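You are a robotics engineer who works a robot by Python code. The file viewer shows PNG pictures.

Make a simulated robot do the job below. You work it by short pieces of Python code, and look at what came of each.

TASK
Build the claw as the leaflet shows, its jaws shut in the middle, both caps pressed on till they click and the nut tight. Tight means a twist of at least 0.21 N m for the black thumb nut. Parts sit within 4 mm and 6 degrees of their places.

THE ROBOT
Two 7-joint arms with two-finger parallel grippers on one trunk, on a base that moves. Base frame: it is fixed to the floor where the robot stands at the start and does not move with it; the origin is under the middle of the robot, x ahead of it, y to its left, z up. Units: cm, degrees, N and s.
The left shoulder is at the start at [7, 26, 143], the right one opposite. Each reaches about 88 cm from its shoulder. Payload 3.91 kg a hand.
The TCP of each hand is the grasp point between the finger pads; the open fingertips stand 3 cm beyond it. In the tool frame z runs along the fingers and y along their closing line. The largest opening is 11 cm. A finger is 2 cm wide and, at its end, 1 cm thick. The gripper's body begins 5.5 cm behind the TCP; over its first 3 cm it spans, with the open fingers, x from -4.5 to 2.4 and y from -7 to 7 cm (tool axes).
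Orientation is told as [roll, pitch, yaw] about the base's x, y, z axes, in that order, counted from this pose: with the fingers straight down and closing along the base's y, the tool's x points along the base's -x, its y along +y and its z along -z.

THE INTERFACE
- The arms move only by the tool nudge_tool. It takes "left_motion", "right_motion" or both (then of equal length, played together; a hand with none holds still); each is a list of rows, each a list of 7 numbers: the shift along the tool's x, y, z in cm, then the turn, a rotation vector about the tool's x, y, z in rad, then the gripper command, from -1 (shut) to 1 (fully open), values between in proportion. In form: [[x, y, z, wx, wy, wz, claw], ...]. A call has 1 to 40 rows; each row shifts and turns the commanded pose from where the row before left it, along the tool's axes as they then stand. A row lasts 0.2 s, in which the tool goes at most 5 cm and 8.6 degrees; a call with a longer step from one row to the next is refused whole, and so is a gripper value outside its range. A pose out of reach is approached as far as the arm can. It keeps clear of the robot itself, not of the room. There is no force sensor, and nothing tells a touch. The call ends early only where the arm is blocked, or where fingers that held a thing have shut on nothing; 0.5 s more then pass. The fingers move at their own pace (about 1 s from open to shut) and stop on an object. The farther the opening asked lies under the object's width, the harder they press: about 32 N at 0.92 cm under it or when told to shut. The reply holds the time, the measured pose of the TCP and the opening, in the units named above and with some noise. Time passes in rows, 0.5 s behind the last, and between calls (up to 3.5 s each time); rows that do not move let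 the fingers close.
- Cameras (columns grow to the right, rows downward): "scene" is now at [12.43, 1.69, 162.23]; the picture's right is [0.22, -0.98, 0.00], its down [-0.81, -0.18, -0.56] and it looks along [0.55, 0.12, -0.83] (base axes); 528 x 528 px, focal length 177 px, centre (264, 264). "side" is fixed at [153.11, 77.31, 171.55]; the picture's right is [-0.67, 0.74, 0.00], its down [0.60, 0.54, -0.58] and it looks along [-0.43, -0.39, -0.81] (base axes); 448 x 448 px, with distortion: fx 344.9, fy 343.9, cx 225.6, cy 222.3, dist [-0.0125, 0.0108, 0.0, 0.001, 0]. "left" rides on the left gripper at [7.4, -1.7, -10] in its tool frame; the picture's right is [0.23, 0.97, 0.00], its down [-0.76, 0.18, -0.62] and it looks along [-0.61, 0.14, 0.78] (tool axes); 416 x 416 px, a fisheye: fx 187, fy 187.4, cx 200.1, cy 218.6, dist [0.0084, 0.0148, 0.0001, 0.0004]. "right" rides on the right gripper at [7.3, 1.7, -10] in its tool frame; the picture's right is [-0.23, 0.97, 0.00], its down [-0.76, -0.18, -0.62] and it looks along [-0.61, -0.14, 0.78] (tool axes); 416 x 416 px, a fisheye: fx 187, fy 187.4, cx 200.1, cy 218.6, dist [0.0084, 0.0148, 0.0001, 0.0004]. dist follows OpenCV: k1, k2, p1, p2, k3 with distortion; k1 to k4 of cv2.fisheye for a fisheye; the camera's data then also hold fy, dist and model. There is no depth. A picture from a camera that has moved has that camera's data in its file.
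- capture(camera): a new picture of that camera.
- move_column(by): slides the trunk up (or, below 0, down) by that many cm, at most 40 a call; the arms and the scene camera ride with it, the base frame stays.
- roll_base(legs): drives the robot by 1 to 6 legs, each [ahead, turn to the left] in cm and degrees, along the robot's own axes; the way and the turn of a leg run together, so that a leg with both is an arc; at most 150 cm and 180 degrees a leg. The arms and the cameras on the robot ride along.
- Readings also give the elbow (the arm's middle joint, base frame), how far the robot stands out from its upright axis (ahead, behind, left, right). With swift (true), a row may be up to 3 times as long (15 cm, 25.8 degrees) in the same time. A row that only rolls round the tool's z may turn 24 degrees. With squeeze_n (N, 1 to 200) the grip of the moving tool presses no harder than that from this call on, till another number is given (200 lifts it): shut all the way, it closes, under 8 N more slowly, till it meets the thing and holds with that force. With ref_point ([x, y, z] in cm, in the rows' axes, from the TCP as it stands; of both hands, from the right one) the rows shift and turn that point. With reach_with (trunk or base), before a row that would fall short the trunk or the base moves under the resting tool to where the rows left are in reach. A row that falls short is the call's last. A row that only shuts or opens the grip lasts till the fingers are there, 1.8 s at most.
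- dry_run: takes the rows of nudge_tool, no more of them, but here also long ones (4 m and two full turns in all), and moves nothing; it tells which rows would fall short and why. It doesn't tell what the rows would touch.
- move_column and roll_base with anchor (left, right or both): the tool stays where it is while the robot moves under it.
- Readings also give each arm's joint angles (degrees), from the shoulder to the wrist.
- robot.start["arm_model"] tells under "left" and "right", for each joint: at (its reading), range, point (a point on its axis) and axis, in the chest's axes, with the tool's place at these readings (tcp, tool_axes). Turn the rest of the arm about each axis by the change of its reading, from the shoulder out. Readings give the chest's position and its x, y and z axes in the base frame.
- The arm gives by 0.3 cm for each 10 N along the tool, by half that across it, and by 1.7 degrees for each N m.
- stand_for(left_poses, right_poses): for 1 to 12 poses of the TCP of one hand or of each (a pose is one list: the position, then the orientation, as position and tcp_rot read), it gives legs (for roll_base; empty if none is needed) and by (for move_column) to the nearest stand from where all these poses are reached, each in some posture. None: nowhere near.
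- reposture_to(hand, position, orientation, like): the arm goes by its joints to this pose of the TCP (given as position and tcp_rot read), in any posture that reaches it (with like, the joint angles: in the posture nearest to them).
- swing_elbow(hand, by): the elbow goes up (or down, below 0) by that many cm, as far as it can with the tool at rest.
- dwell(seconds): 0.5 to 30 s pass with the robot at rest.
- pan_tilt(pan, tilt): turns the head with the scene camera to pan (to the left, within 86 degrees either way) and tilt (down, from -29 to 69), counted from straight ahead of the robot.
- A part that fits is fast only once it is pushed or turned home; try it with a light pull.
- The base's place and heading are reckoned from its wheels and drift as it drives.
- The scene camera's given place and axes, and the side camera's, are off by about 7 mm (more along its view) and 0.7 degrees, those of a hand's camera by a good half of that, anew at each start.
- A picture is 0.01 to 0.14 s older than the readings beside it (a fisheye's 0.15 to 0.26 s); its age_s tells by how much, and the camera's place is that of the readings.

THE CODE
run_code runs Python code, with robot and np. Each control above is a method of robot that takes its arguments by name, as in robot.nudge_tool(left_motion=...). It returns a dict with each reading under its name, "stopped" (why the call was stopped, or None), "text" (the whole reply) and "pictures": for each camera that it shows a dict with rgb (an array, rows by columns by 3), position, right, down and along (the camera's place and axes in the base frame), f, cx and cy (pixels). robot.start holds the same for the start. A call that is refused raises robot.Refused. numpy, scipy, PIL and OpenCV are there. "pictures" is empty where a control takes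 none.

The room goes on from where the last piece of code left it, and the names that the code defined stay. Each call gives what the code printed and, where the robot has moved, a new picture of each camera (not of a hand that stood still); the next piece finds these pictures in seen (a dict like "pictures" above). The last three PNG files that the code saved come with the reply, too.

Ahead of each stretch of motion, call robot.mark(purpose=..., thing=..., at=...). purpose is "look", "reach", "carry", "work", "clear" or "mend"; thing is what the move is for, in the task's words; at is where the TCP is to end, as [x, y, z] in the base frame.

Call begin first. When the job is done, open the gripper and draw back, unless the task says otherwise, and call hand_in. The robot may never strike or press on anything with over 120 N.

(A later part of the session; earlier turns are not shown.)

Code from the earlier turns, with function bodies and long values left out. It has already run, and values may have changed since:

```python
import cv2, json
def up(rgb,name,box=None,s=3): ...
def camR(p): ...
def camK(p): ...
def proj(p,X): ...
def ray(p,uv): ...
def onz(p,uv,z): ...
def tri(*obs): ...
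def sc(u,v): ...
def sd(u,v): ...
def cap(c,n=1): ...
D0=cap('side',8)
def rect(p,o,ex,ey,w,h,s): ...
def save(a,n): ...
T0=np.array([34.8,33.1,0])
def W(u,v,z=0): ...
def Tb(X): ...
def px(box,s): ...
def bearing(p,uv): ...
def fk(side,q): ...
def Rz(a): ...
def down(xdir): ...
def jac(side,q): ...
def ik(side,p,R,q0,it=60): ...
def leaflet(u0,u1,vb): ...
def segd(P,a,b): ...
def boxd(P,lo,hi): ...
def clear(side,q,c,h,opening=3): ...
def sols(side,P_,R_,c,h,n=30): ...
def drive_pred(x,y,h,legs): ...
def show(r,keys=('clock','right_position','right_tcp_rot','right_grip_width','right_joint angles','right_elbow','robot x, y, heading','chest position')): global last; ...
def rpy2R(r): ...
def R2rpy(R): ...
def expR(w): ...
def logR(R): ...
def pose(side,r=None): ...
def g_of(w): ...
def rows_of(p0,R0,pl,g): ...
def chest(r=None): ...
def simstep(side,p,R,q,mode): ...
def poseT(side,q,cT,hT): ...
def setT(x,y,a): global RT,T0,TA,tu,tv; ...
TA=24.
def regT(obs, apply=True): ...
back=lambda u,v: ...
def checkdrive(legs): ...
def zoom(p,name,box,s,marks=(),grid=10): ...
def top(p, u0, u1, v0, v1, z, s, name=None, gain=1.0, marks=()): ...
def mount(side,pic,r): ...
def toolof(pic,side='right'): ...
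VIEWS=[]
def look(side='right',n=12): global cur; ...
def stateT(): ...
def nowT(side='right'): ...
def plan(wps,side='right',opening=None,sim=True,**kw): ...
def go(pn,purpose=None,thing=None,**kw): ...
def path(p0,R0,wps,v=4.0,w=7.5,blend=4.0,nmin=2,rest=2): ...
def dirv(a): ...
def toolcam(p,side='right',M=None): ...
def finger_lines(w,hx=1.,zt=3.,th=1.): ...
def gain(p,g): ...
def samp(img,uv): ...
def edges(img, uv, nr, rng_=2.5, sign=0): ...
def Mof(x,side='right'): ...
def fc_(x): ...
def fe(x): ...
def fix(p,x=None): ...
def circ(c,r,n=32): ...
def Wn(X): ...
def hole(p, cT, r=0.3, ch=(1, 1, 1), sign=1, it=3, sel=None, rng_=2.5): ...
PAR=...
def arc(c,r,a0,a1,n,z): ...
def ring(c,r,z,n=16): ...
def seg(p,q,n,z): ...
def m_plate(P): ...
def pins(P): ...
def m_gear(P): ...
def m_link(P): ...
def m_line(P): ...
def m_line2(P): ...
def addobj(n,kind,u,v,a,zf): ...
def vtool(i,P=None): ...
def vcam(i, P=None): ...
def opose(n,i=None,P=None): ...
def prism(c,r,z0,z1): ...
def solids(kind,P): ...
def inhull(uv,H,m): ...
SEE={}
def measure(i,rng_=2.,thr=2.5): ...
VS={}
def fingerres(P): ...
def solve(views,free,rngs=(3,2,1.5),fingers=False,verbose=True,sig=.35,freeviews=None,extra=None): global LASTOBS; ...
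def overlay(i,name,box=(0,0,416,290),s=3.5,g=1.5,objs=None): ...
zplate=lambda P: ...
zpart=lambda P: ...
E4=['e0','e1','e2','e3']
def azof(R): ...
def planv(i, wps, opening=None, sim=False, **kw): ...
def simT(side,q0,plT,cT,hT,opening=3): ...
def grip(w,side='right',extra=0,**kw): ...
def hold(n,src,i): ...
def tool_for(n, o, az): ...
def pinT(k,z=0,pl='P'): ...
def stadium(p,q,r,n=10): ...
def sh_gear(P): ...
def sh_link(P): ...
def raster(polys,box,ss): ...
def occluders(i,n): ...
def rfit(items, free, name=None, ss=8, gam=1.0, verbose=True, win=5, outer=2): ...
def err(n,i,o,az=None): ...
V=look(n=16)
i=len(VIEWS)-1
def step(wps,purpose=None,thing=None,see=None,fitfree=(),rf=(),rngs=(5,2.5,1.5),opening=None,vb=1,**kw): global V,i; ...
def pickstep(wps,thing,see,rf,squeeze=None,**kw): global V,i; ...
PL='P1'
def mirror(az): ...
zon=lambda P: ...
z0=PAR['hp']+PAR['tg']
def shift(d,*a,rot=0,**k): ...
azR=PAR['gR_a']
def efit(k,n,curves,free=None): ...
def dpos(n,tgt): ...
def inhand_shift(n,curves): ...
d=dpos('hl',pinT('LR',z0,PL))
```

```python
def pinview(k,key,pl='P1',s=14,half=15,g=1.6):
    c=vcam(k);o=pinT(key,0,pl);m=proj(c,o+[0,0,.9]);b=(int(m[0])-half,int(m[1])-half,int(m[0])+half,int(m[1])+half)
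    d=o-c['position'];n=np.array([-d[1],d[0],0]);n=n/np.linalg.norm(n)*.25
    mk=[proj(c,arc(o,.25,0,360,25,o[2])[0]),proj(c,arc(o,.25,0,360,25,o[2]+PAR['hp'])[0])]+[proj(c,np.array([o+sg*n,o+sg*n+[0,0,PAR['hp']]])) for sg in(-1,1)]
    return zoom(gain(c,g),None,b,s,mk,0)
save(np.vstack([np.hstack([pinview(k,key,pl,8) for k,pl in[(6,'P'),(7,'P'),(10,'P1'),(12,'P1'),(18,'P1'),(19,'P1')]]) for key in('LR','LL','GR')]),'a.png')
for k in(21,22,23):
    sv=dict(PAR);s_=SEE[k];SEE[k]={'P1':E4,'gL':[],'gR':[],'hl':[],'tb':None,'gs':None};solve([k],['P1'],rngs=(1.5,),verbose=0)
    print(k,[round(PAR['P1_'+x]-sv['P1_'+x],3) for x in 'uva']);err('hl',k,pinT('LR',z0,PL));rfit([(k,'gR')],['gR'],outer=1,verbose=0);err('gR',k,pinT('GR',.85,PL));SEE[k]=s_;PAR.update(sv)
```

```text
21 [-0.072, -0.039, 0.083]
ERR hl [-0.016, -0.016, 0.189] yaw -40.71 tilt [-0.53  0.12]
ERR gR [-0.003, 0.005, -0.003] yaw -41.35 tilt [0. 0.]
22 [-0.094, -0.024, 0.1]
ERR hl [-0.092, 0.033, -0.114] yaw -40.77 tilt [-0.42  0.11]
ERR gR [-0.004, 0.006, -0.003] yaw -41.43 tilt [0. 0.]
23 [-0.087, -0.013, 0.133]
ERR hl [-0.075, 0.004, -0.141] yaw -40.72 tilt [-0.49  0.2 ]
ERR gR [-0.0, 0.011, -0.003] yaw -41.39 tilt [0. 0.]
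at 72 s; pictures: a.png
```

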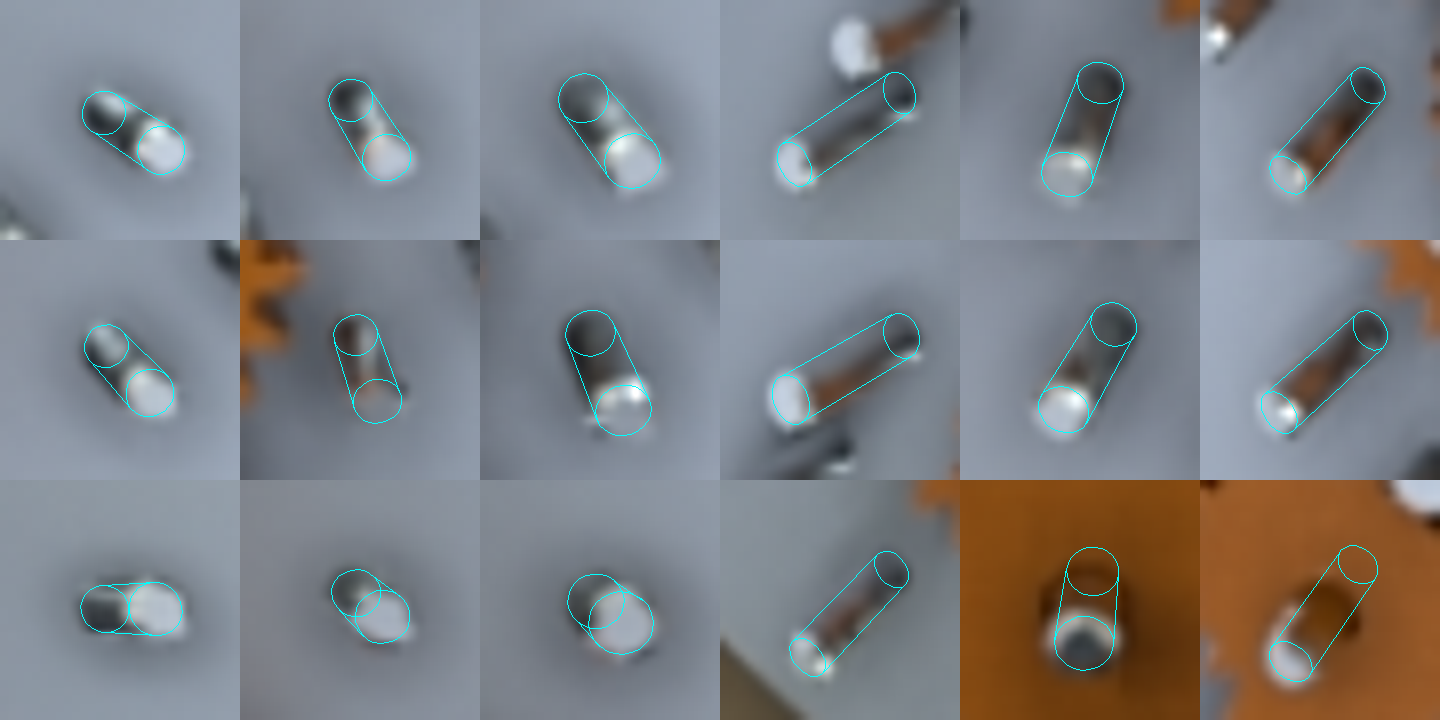

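```python
def localfit(k,pl=None,extra={},tsig=.25,vb=0):
    # camera pose against the plate and its pins only
    pl=pl or PL;s_=SEE[k];SEE[k]={n:(None if n==pl else extra.get(n,[])) for n in s_};VS[k]=(.3,.3,.15,tsig,tsig,.6)
    solve([k],[],rngs=(2,1.5),verbose=vb);SEE[k]=s_
shift([-.01,0,.26],v=.2);err('hl',i,pinT('LR',z0,PL));localfit(i,vb=2);err('hl',i,pinT('LR',z0,PL))
save(np.hstack([overlay(k,None,(160,130,220,210),10,1.6) for k in(i,)]+[cv2.resize(pinview(i,'LL'),(800,800))]),'a.png')
```

```text
clock 73.2 
right_position [70.84, -1.06, 81.6] ('T', array([ 20.55, -46.08,  81.6 ]))
right_grip_width 1.29 
right_joint angles [24.4, 92.2, -106.5, 74.5, -7.6, 17.6, 127.0] 
right_elbow [63.08, 9.06, 129.17] ('T', array([ 17.75, -33.64, 129.17]))
chest position [30.92, 64.5, 130.77] ('T', array([ 11.81,  30.18, 130.77]))
target [ 20.53 -46.24  81.78]
view 24 tool T [ 20.61 -46.05  81.63] tilt/az [0.64 0.26] 139.25 mount [  7.29   1.76 -10.01]

v 24 [-0.07 -0.1  -0.05  0.08  0.35  0.04] 
rms 0.365
fit-cmd [0.004, 0.086, -0.191] [ 0.03 -0.09  0.05]
ERR hl [-0.045, 0.068, -0.078] yaw -40.72 tilt [-0.16 -0.05]

v 24 [-0.1  -0.11 -0.04  0.18  0.15  0.04]  P1.e0:16,-0.04/0.13 P1.e1:24,0.03/0.12 P1.e2:23,0.03/0.13 P1.e3:18,-0.01/0.13 P1.GR:16,-0.36/0.45 P1.GL:16,-0.41/0.43 P1.LL:16,-0.08/0.19 P1.S:12,-0.24/0.66
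rms 0.348
ERR hl [-0.058, 0.065, -0.074] yaw -40.71 tilt [-0.36 -0.14]
at 73 s; pictures: scene, side, a.png
```

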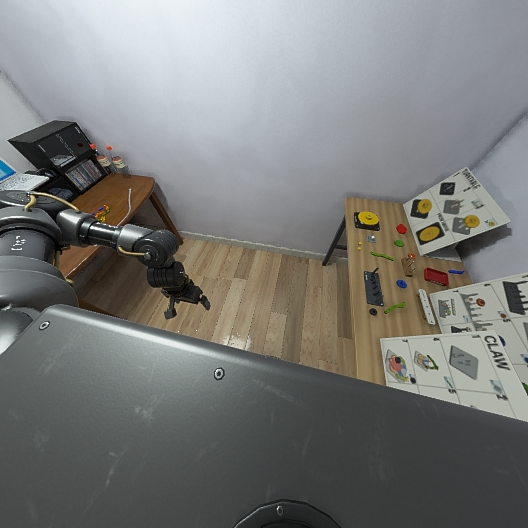

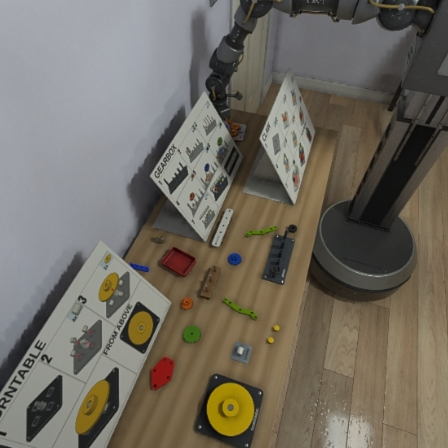

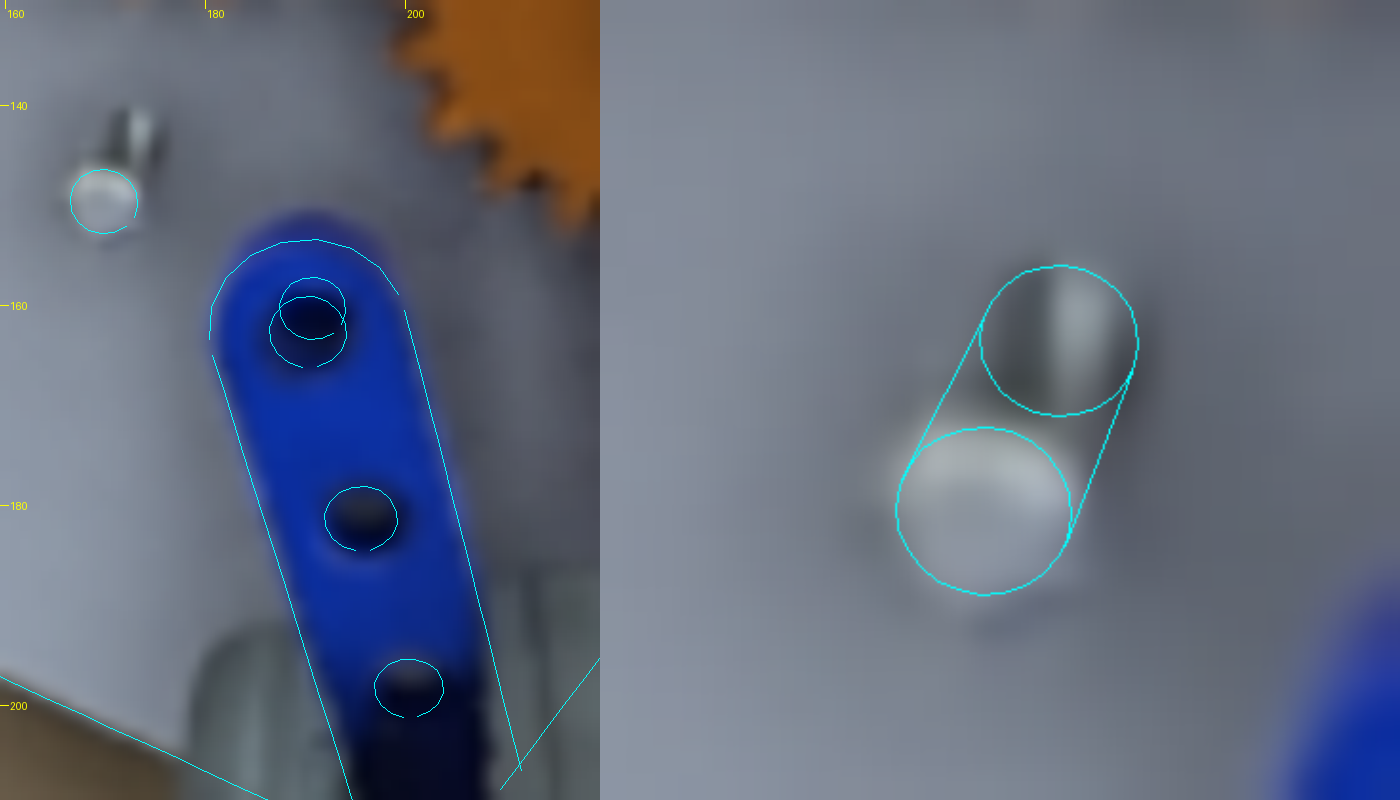

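```python
shift([.055,-.06,.1],v=.2);err('hl',i,pinT('LR',z0,PL));localfit(i);err('hl',i,pinT('LR',z0,PL))
```

```text
clock 74.1 
right_position [70.96, -1.11, 81.68] ('T', array([ 20.64, -46.17,  81.68]))
right_grip_width 1.29 
right_joint angles [24.4, 92.3, -106.4, 74.3, -7.7, 17.8, 126.9] 
right_elbow [62.92, 8.99, 129.2] ('T', array([ 17.57, -33.63, 129.2 ]))
chest position [30.92, 64.49, 130.77] ('T', array([ 11.81,  30.17, 130.77]))
target [ 20.57 -46.22  81.7 ]
view 25 tool T [ 20.6  -46.19  81.6 ] tilt/az [0.64 0.19] 139.2 mount [ 7.35  1.67 -9.89]

v 25 [-0.02 -0.06  0.08  0.17  0.46  0.06] 
rms 0.358
fit-cmd [0.011, -0.03, -0.013] [-0.07  0.31 -0.02]
ERR hl [-0.005, -0.027, 0.025] yaw -40.73 tilt [-0.04 -0.08]
ERR hl [-0.014, -0.024, 0.027] yaw -40.74 tilt [-0.14 -0.07]
at 74 s; pictures: scene, side
```

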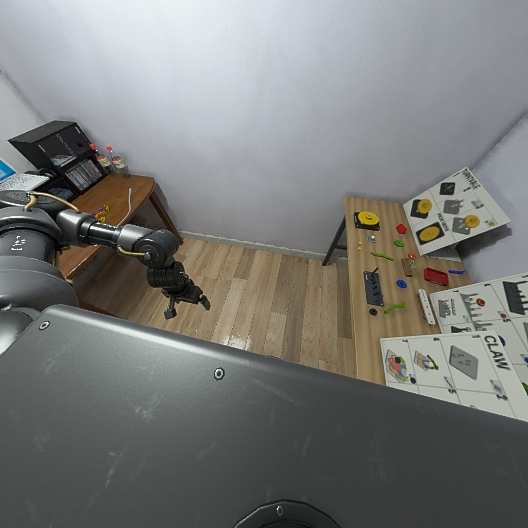

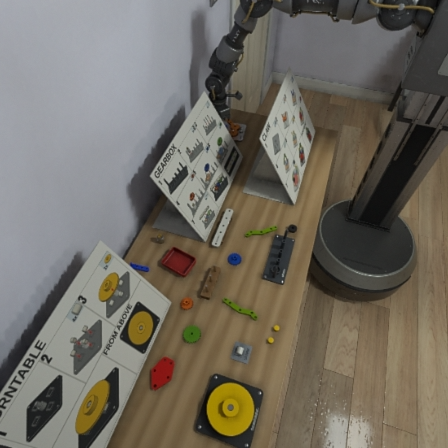

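```python
shift([[.03,.015,-.03],[.03,.015,-.36]],'carry','first blue link',v=.12,blend=.01);err('hl',i,pinT('LR',z0,PL));localfit(i);err('hl',i,pinT('LR',z0,PL));inhand_shift('hl',['h1','e'])
```

```text
clock 75.9 
right_position [70.83, -1.06, 81.25] ('T', array([ 20.54, -46.07,  81.25]))
right_grip_width 1.29 
right_joint angles [24.3, 91.7, -106.5, 73.7, -7.4, 17.9, 127.2] 
right_elbow [63.7, 8.97, 128.8] ('T', array([ 18.27, -33.98, 128.8 ]))
chest position [30.92, 64.48, 130.77] ('T', array([ 11.8 ,  30.16, 130.77]))
target [ 20.6  -46.23  81.33]
view 26 tool T [ 20.6 -46.1  81.3] tilt/az [0.76 0.26] 139.24 mount [  7.28   1.72 -10.02]

v 26 [ 0.05 -0.17  0.1   0.11  0.62  0.06] 
rms 0.348
fit-cmd [0.05, -0.032, 0.071] [0.01 0.13 0.05]
ERR hl [0.057, -0.043, -0.256] yaw -40.69 tilt [-0.01 -0.08]
ERR hl [0.049, -0.048, -0.254] yaw -40.68 tilt [-0.13 -0.15]
in-hand shift [-0.017, -0.021]
at 76 s; pictures: scene, right, side
```

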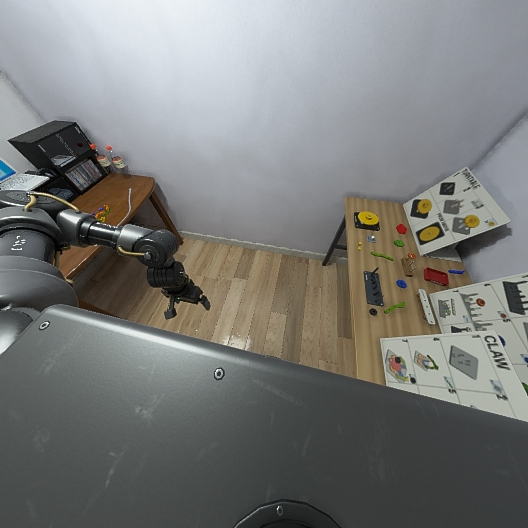

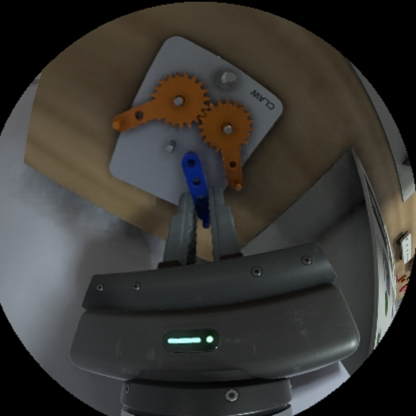

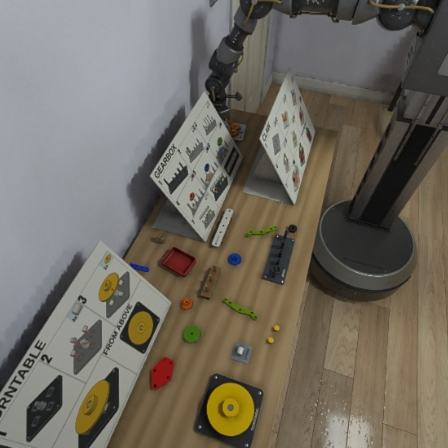

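```python
shift([-.01,.01,-.3],v=.15);localfit(i);err('hl',i,pinT('LR',z0,PL));d=dpos('hl',pinT('LR',z0,PL))
if d[2]<-.42:
    step([tool_for('hl',pinT('LR',PAR['tg']+.08,PL)+[d[0]*.6,d[1]*.6,0],azR)],v=.35);localfit(i);err('hl',i,pinT('LR',PAR['tg'],PL));inhand_shift('hl',['h1','e'])
zoom(gain(V,1.5),'a.png',(80,60,280,240),6);
```

```text
clock 77.0 
right_position [70.9, -1.06, 81.09] ('T', array([ 20.6 , -46.1 ,  81.09]))
right_grip_width 1.29 
right_joint angles [24.0, 91.3, -106.7, 73.5, -7.0, 17.7, 127.3] 
right_elbow [63.16, 8.89, 128.4] ('T', array([ 17.75, -33.82, 128.4 ]))
chest position [30.93, 64.48, 130.77] ('T', array([ 11.81,  30.16, 130.77]))
target [ 20.62 -46.26  81.11]
view 27 tool T [ 20.65 -45.98  80.99] tilt/az [0.66 0.08] 139.36 mount [ 7.38  1.82 -9.87]

v 27 [-0.02 -0.25  0.02  0.14  0.48  0.  ] 
rms 0.387
fit-cmd [0.008, 0.031, -0.09] [-0.21  0.08  0.05]
ERR hl [0.029, -0.02, -0.653] yaw -40.67 tilt [-0.15  0.07]
clock 78.5 
right_position [70.94, -1.13, 80.15] ('T', array([ 20.61, -46.18,  80.15]))
right_grip_width 1.29 
right_joint angles [23.3, 89.6, -107.2, 71.5, -5.8, 18.1, 129.1] 
right_elbow [63.66, 9.6, 127.23] ('T', array([ 18.5 , -33.39, 127.23]))
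chest position [30.92, 64.49, 130.77] ('T', array([ 11.81,  30.17, 130.77]))
target [ 20.59 -46.26  79.93]
view 28 tool T [ 20.73 -46.19  79.96] tilt/az [0.71 0.14] 138.39 mount [ 7.25  1.78 -9.77]

v 28 [-0.14 -0.11  0.03  0.26  0.57  0.08] 
rms 0.412
fit-cmd [0.004, -0.046, 0.061] [ 0.11  0.   -0.32]
ERR hl [0.022, -0.04, 0.149] yaw -41.54 tilt [-0.32 -0.24]
in-hand shift [-0.029, -0.03]
at 79 s; pictures: scene, right, side, a.png
```

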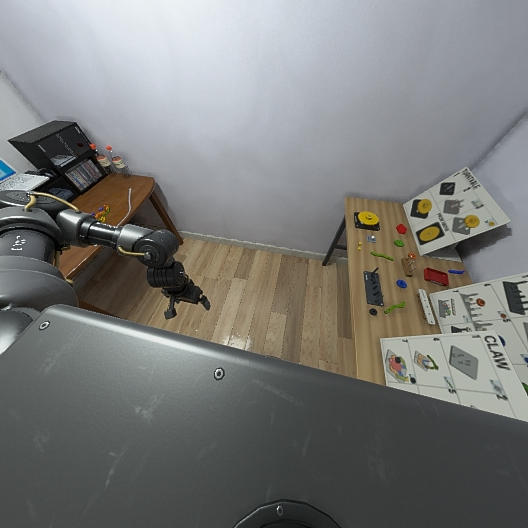

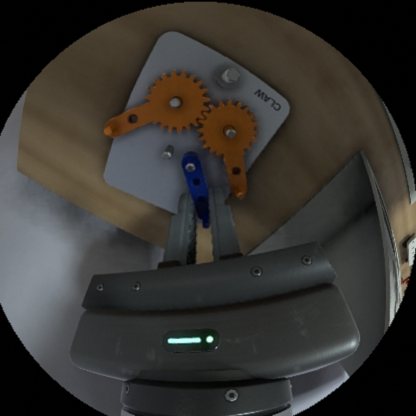

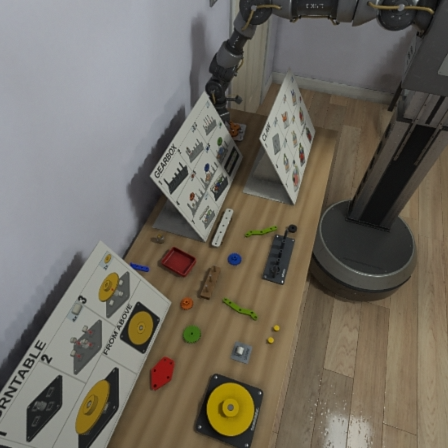

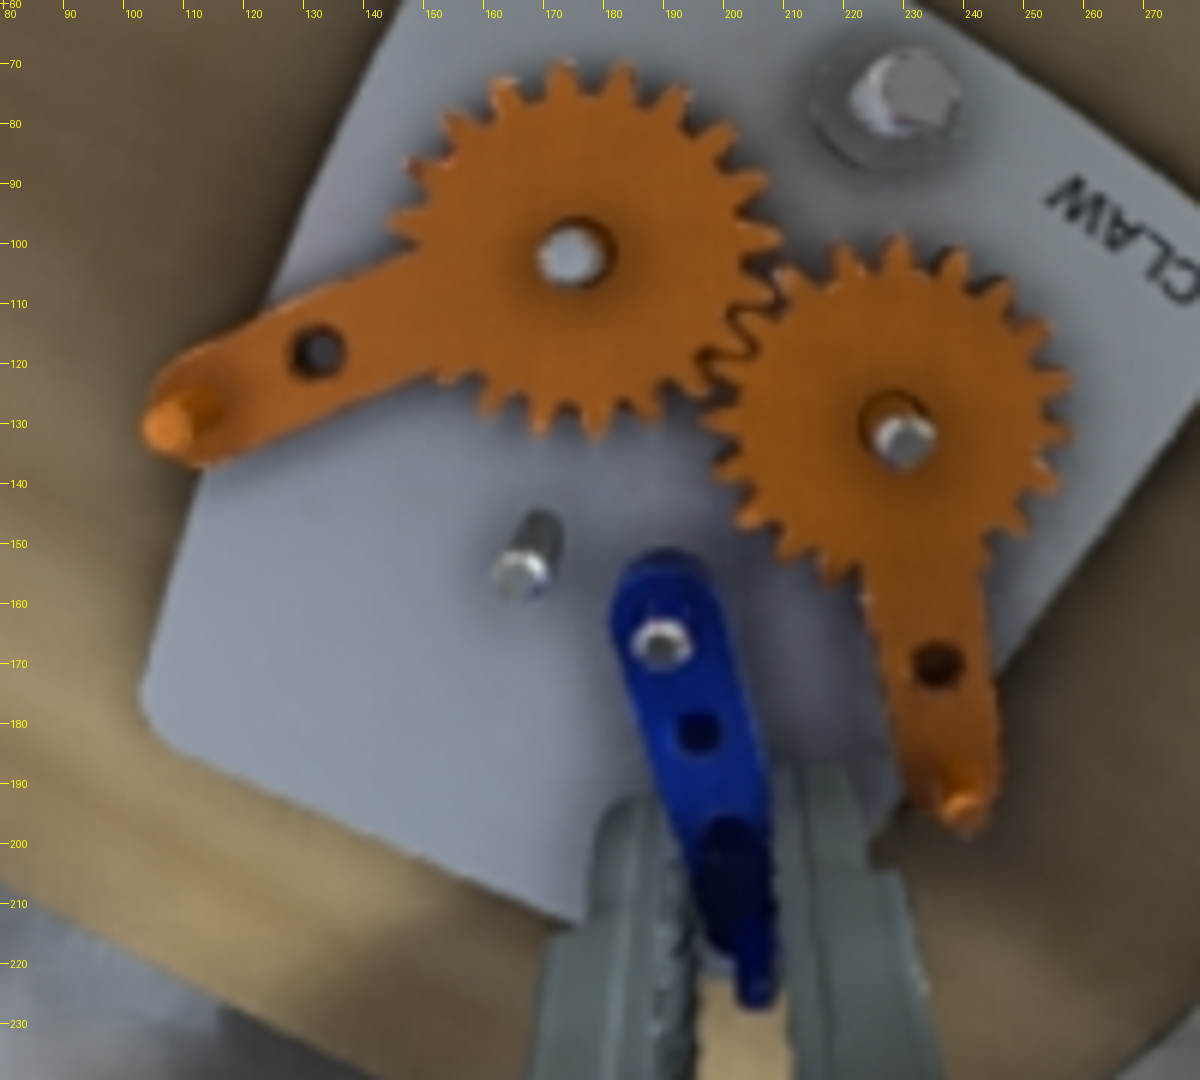

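```python
o=pinT('LR',0,PL);addobj('lR','link',o[0],o[1],-41.5,zon)
a0,R0_=vtool(i)
wps=[(a0+[0,0,3.8],R0_),([20,-41,89],215),([21,-36,95],295),([27,-31,100.5],378)]
pn=planv(i,wps,opening=2.6,v=2.,w=8.3,blend=.8,sim=True)
cT,hT=stateT();q=simT('right',last['right_joint angles'],pn['pl'],cT,hT)
x,y,h=drive_pred(cT[0],cT[1],hT,[[8,-8],[40,0]]);c2=np.array([x,y,cT[2]]);p,R=poseT('right',q,c2,h);print(c2,h,p,azof(R))
q2=simT('right',q,path(p,R,[([82,-42,97],down(55)),([86,-50.5,83],down(92)),([86,-50.5,79],down(92))]),c2,h)
```

```text
sim 35 [ -2. 124. -67. 125. -16.   1. -96.] el [ 20. -29. 149.] {'claw': 3.2, 'gear': 3.6, 'turn': 58.9, 'wall': 5.0} lim 19 
 sim 35 [ -2. 124. -67. 125. -16.   1. -96.] el [ 20. -29. 149.] {'claw': 3.2, 'gear': 3.6, 'turn': 58.9, 'wall': 5.0} lim 19 
[ 59.3   23.36 130.77] -8.83088013088925 [ 65.83 -39.33 100.5 ] 10.00106396251509
 sim 16 [  64.   66. -117.   57.  -40.   15.  170.] el [ 72. -39. 122.] {'claw': 17.9, 'gear': 1.6, 'turn': 1.9, 'wall': -10.4} lim 0 ERR
at 79 s; pictures: none, as the robot has not moved
```

```python
print('link2 from side',Tb(onz(D0,(130+104/6-.5,190+473/6-.5),76.5)),Tb(onz(D0,(130+20/6-.5,190+456/6-.5),76.5)))
for legs in ([[8,-8],[28,0]],[[8,-10],[34,0]],[[10,-14],[30,0]],[[10,-14],[36,0]]):
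    x,y,h=drive_pred(cT[0],cT[1],hT,legs);c2=np.array([x,y,cT[2]]);p,R=poseT('right',q,c2,h);print(legs,c2,h,p,azof(R))
    q2=simT('right',q,path(p,R,[([80,-40,98],down(45)),([86,-50.5,83],down(92)),([86,-50.5,79],down(92))]),c2,h)
```

```text
link2 from side [ 87.07 -47.72  76.5 ] [ 87.46 -52.31  76.5 ]
[[8, -8], [28, 0]] [ 47.44  25.2  130.77] -8.83088013088925 [ 53.97 -37.49 100.5 ] 10.00106396251509
 sim 18 [-66. 108.  16.  80. -30.  12. 172.] el [ 57. -39. 133.] {'claw': 10.4, 'gear': -0.8, 'turn': 6.6, 'wall': -2.8} lim 0 ERR
[[8, -10], [34, 0]] [ 53.15  22.97 130.77] -10.830880130889224 [ 57.49 -39.91 100.5 ] 8.001063962515115
 sim 17 [  75.   51. -146.   48.  -25.   29. -171.] el [ 73. -36. 122.] {'claw': 14.1, 'gear': 0.8, 'turn': 2.1, 'wall': 1.5} lim 0 ERR
[[10, -14], [30, 0]] [ 50.69  21.13 130.77] -14.830880130889266 [ 50.63 -41.9  100.5 ] 4.001063962515074
 sim 19 [-66. 111.  21.  89. -34.   6. 172.] el [ 56. -43. 134.] {'claw': 12.9, 'gear': -0.5, 'turn': 5.6, 'wall': -0.8} lim 0 ERR
[[10, -14], [36, 0]] [ 56.49  19.6  130.77] -14.830880130889266 [ 56.43 -43.43 100.5 ] 4.001063962515074
 sim 17 [  80.   51. -146.   62.  -28.   19. -171.] el [ 73. -41. 124.] {'claw': 16.2, 'gear': 0.0, 'turn': 2.1, 'wall': 0.7} lim 0 ERR
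at 79 s; pictures: none, as the robot has not moved
```

```python
wps=[(a0+[0,0,3.8],R0_),([20.5,-39,92],130),([27,-30.5,100.5],122)]
pn=planv(i,wps,opening=2.6,v=3.,blend=1.5);q=simT('right',last['right_joint angles'],pn['pl'],cT,hT)
for legs in ([[8,-7],[42,0]],[[8,-7],[50,0]],[[8,-7],[56,0]]):
    x,y,h=drive_pred(cT[0],cT[1],hT,legs);c2=np.array([x,y,cT[2]]);p,R=poseT('right',q,c2,h);print(legs,c2,h,p,azof(R))
    q2=simT('right',q,path(p,R,[([83,-40,95],down(105)),([86.5,-50.5,83],down(95)),([86.5,-50.5,79],down(95))]),c2,h)
# wall: door frame / skirting corner seen in several right-hand views
zoom(gain(VIEWS[6],1.3),'a.png',(0,200,160,330),8);zoom(gain(VIEWS[11],1.3),'b.png',(180,0,320,110),8);zoom(gain(VIEWS[3],1.3),'c.png',(230,150,330,260),8);
```

```text
sim 14 [ 28. 118. -74. 125. -41.  -1. 158.] el [ 11. -31. 145.] {'claw': 2.1, 'gear': 3.5, 'turn': 63.5, 'wall': 5.0} lim 14 
[[8, -7], [42, 0]] [ 61.39  23.85 130.77] -7.830880130889256 [ 69.07 -38.23 100.5 ] 115.00000188219526
 sim 13 [ 31.  67. -54.  51. -62.  -3. 143.] el [ 70. -38. 117.] {'claw': 20.5, 'gear': 3.1, 'turn': 1.6, 'wall': 1.2} lim 1 
[[8, -7], [50, 0]] [ 69.31  22.76 130.77] -7.830880130889256 [ 77.   -39.32 100.5 ] 115.00000188219526
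 sim 11 [ 24.  79. -70.  70. -44.   4. 158.] el [ 73. -41. 122.] {'claw': 27.9, 'gear': 5.3, 'turn': 1.4, 'wall': 1.5} lim 2 
[[8, -7], [56, 0]] [ 75.26  21.94 130.77] -7.830880130889256 [ 82.94 -40.13 100.5 ] 115.00000188219526
 sim 11 [ 25.  85. -85.  78. -30.   6. 163.] el [ 76. -42. 125.] {'claw': 32.4, 'gear': 6.4, 'turn': 1.4, 'wall': 1.5} lim 6
at 79 s; pictures: a.png, b.png, c.png
```

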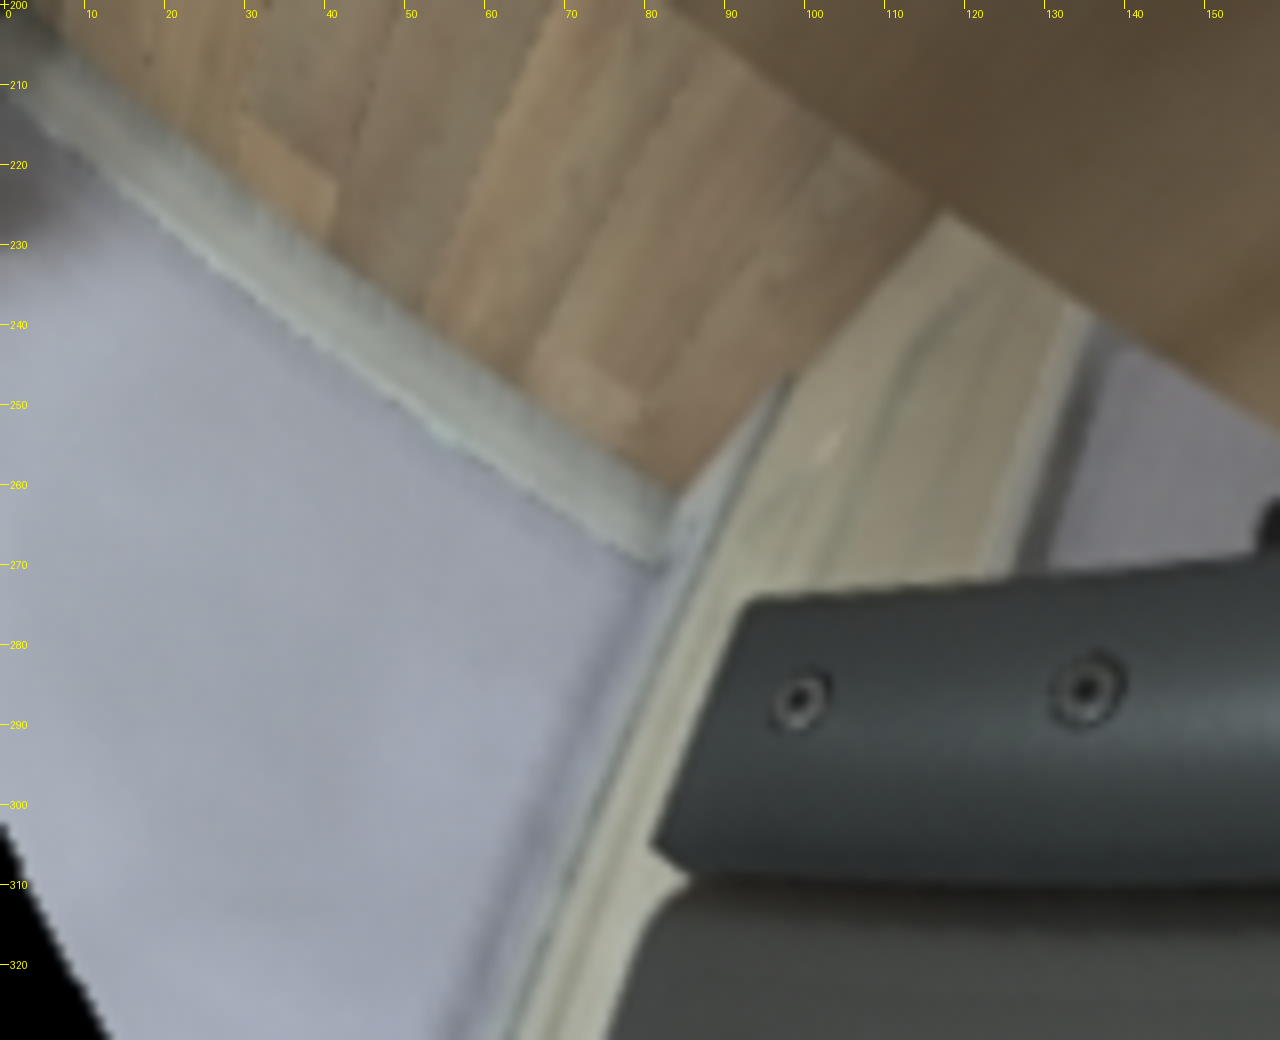

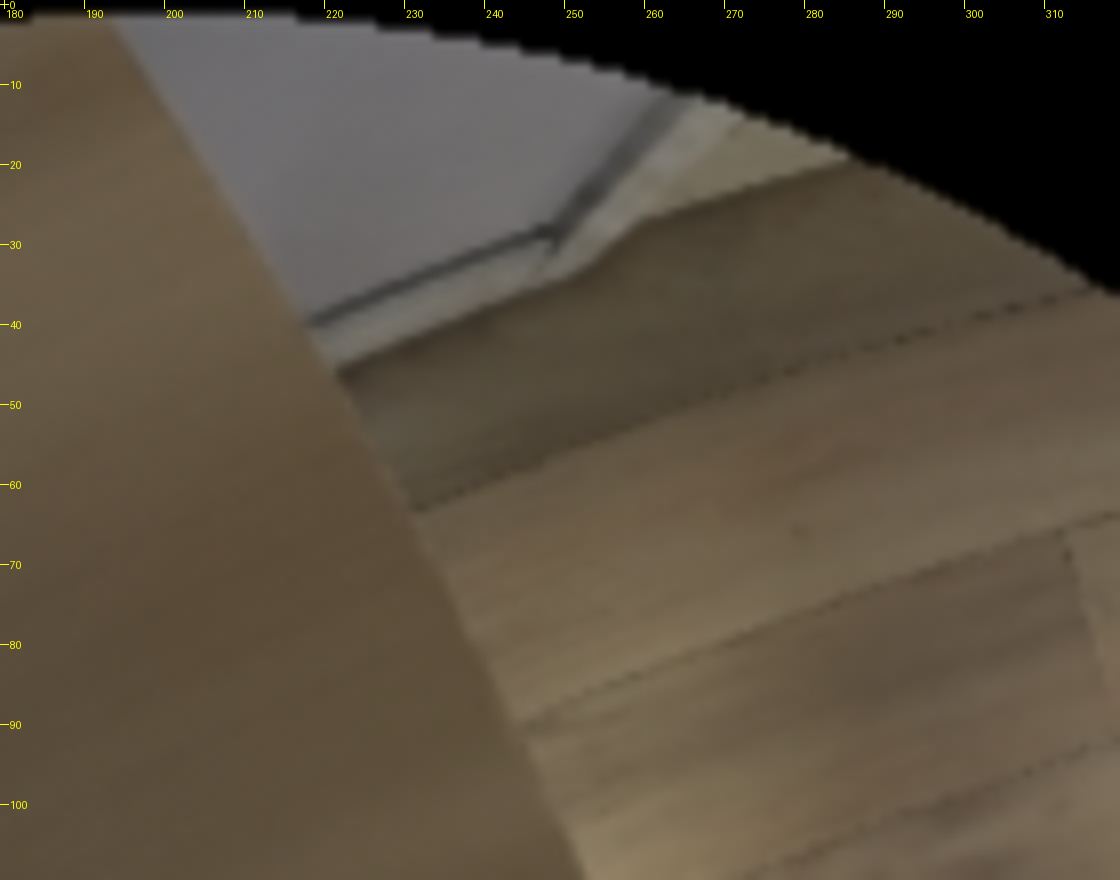

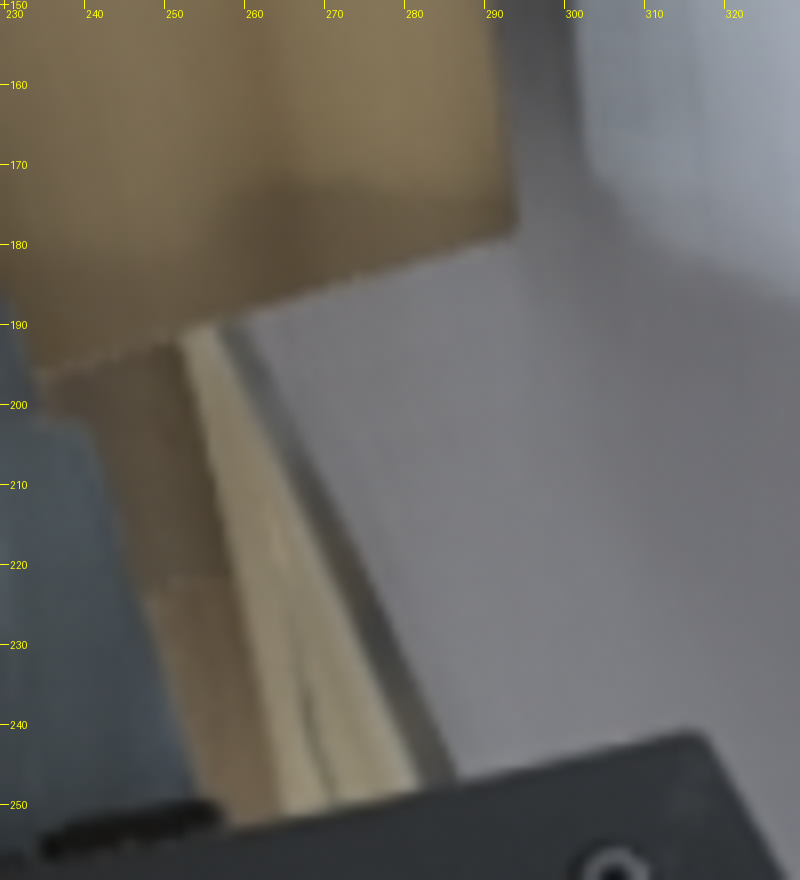

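```python
Am=np.zeros((2,2));bm=np.zeros(2)
for k,uv in[(3,(260.5,189.3)),(3,(286.8,246.8)),(6,(138.3,241)),(6,(130.3,270)),(11,(248.5,27.5)),(11,(262.5,11))]:
    c_=vcam(k);d=bearing(c_,uv);M_=np.eye(2)-np.outer(d,d);Am+=M_;bm+=M_@c_['position'][:2];print(k,c_['position'][:2]+d*(-26-c_['position'][0])/d[0])
print('wall point',np.linalg.solve(Am,bm))
robot.mark(purpose='clear',thing='first blue link',at=W(*(a0+[0,0,3.8])).round(1).tolist())
grip(2.1)
wps=[(a0+[0,0,3.8],R0_),([20.5,-40,93],135),([27,-31.5,101],128)]
planv(i,wps,v=3.,blend=1.5,sim=True)
S_={'P1':E4,'gL':[],'gR':[],'lR':[],'tb':None,'gs':None}
step(wps,'reach','second blue link',see=S_,v=3.,blend=1.5,rf=['lR'])
overlay(i,'a.png',(0,0,416,290),3.5);
```

```text
3 [-26.   -56.87]
3 [-26.   -56.47]
6 [-26.   -55.86]
6 [-26.   -56.22]
11 [-26.   -56.25]
11 [-26.   -56.33]
wall point [-27.33 -56.82]
clock 79.3 
right_position [70.95, -1.13, 80.13] ('T', array([ 20.62, -46.19,  80.13]))
right_grip_width 2.1 
 sim 14 [ 27. 119. -74. 124. -41.   1. 151.] el [ 11. -30. 145.] {'claw': 3.5, 'gear': 3.5, 'turn': 63.6, 'wall': 5.0} lim 20 
clock 82.2 
right_position [70.38, 14.96, 100.93] ('T', array([ 26.85, -31.34, 100.93]))
right_grip_width 2.1 
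right_joint angles [29.5, 118.3, -74.7, 123.8, -42.9, -0.1, 150.7] 
right_elbow [55.58, 9.06, 144.73] ('T', array([ 10.94, -30.49, 144.73]))
chest position [30.82, 64.62, 131.0] ('T', array([ 11.77,  30.33, 131.  ]))
target [ 27.  -31.5 101. ]
view 29 tool T [ 27.11 -31.46 100.92] tilt/az [-0.18 -0.4 ] 128.1 mount [ 7.1   1.86 -9.94]

v 29 [ 0.04  0.18  0.07 -0.15  0.1   0.09] 
rms 0.234
fit-cmd [0.141, 0.216, -0.013] [-0.55  0.28  0.19]
rfit lR_u=17.907 lR_v=-43.887 lR_a=-41.826 rms 4.69
at 82 s; pictures: scene, right, side, a.png
```

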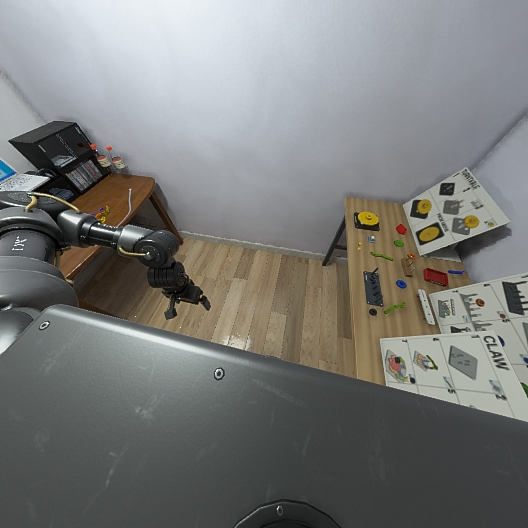

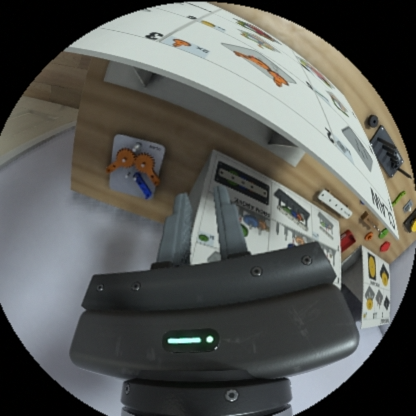

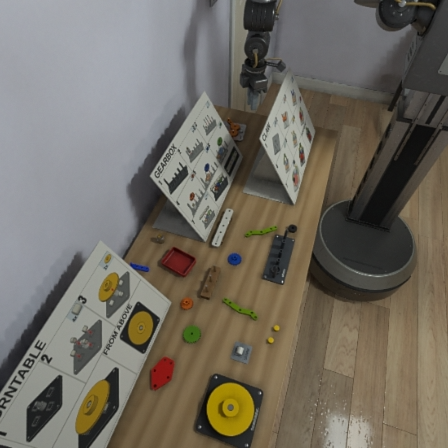

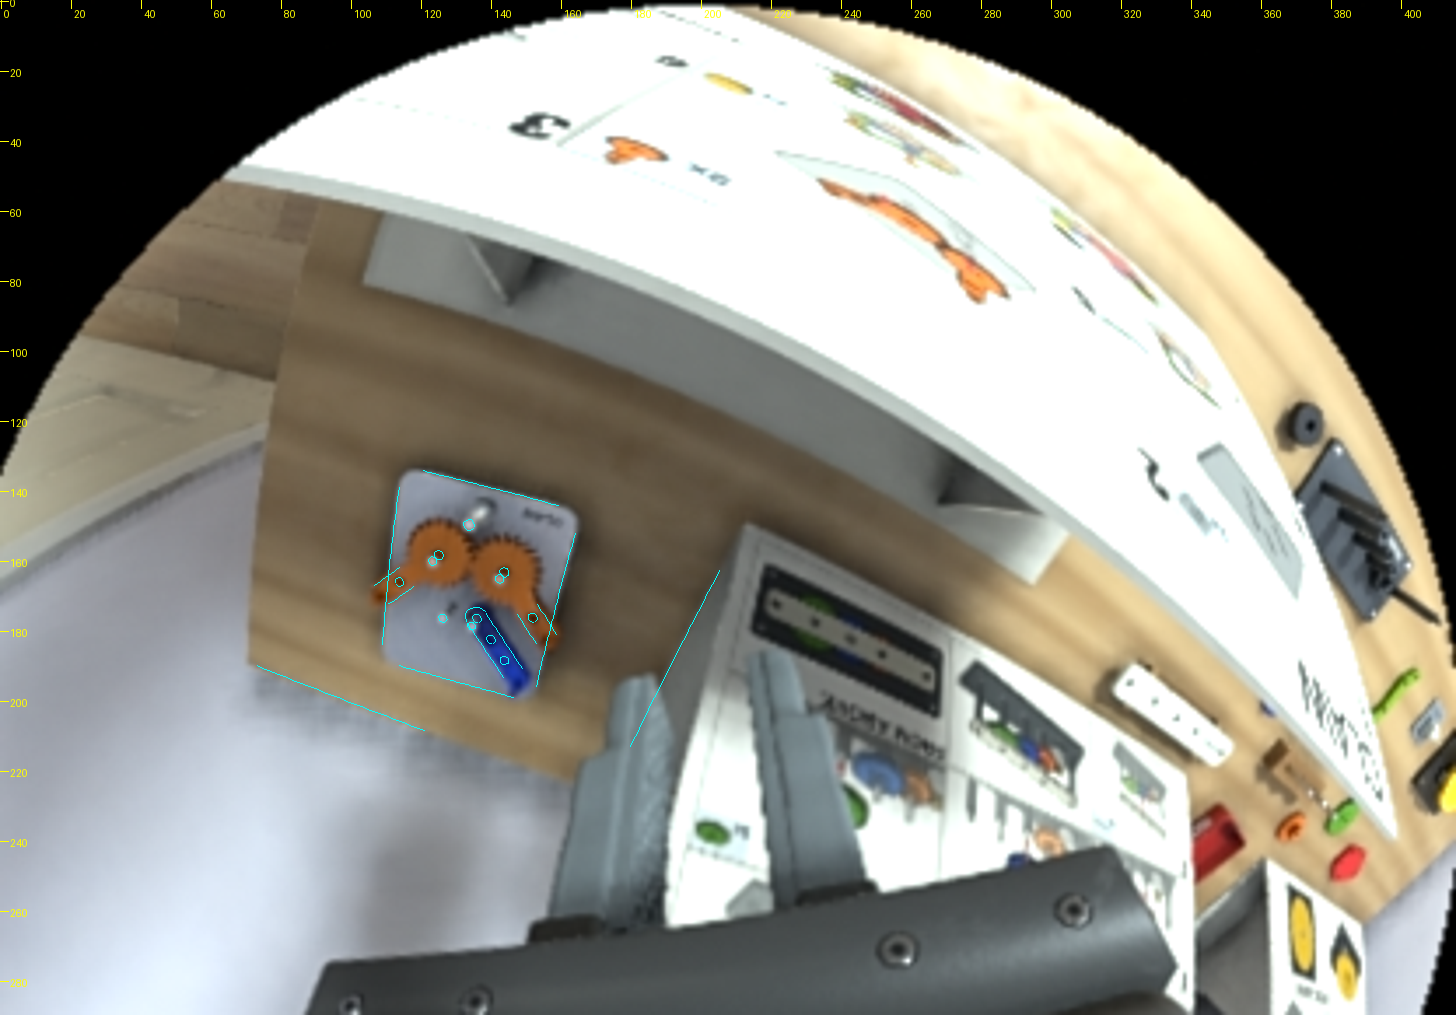

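```python
WALL=-57.3
legs=[[8,-6.5],[48,0]];at=checkdrive(legs)
robot.mark(purpose='reach',thing='second blue link',at=at.round(1).tolist())
r=robot.roll_base(legs=legs);show(r);V=look(n=12);i=len(VIEWS)-1
def topT(k,u0,u1,v0,v1,z,s,name=None,g=1.,marks=()):
    sv=(T0[0],T0[1],TA);setT(0,0,0);im=top(vcam(k),u0,u1,v0,v1,z,s,name,g,marks);setT(*sv);return im
topT(i,45,125,-60,3,76.3,18,'a.png',1.2);
```

```text
[13.77 30.27 -2.46] leg 37.2 colv 20.7 R [ 27.2 -31.8 100.9] {'claw': 4.8, 'gear': 10.9, 'turn': 63.2, 'wall': 20.0} L [45. 63. 90.] 65.7
[15.77 30.16 -4.09] leg 37.7 colv 20.9 R [ 27.4 -32.3 100.9] {'claw': 5.1, 'gear': 10.5, 'turn': 62.8, 'wall': 19.6} L [48. 62. 90.] 64.7
[17.76 29.99 -5.71] leg 38.2 colv 21.0 R [ 27.7 -32.7 100.9] {'claw': 5.4, 'gear': 10.1, 'turn': 62.4, 'wall': 19.2} L [51. 61. 90.] 63.7
[19.75 29.76 -7.34] leg 38.8 colv 21.1 R [ 27.9 -33.2 100.9] {'claw': 5.9, 'gear': 9.7, 'turn': 62.0, 'wall': 18.7} L [54. 60. 90.] 62.8
[31.65 28.23 -7.34] leg 43.9 colv 19.6 R [ 39.8 -34.8 100.9] {'claw': 7.0, 'gear': 7.8, 'turn': 50.3, 'wall': 17.1} L [66. 58. 90.] 63.4
[43.55 26.7  -7.34] leg 51.4 colv 18.1 R [ 51.7 -36.3 100.9] {'claw': 7.6, 'gear': 6.4, 'turn': 38.7, 'wall': 15.6} L [78. 56. 90.] 66.1
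[55.45 25.17 -7.34] leg 60.3 colv 16.5 R [ 63.6 -37.8 100.9] {'claw': 13.8, 'gear': 5.1, 'turn': 27.5, 'wall': 14.1} L [90. 55. 90.] 70.8
[67.35 23.63 -7.34] leg 70.2 colv 15.0 R [ 75.5 -39.4 100.9] {'claw': 24.4, 'gear': 4.4, 'turn': 16.9, 'wall': 12.6} L [102.  53.  90.] 76.3
clock 86.2 
right_position [118.57, 28.17, 101.04] ('T', array([ 76.14, -39.57, 101.04]))
right_tcp_rot [-0.5, -0.1, -33.4] 
right_grip_width 2.1 
right_joint angles [29.5, 118.3, -74.6, 123.8, -42.9, 0.0, 150.7] 
right_elbow [102.73, 23.84, 144.73] ('T', array([ 59.94, -36.85, 144.73]))
robot x, y, heading [84.22, 81.56, 17.7] 
chest position [84.46, 81.84, 130.92] ('T', array([ 67.69,  23.46, 130.92]))
view 30 tool T [ 76.29 -39.47 100.96] tilt/az [-0.21 -0.35] 122.0 mount [ 7.36  1.85 -9.88]
at 86 s; pictures: scene, right, left, side, a.png
```

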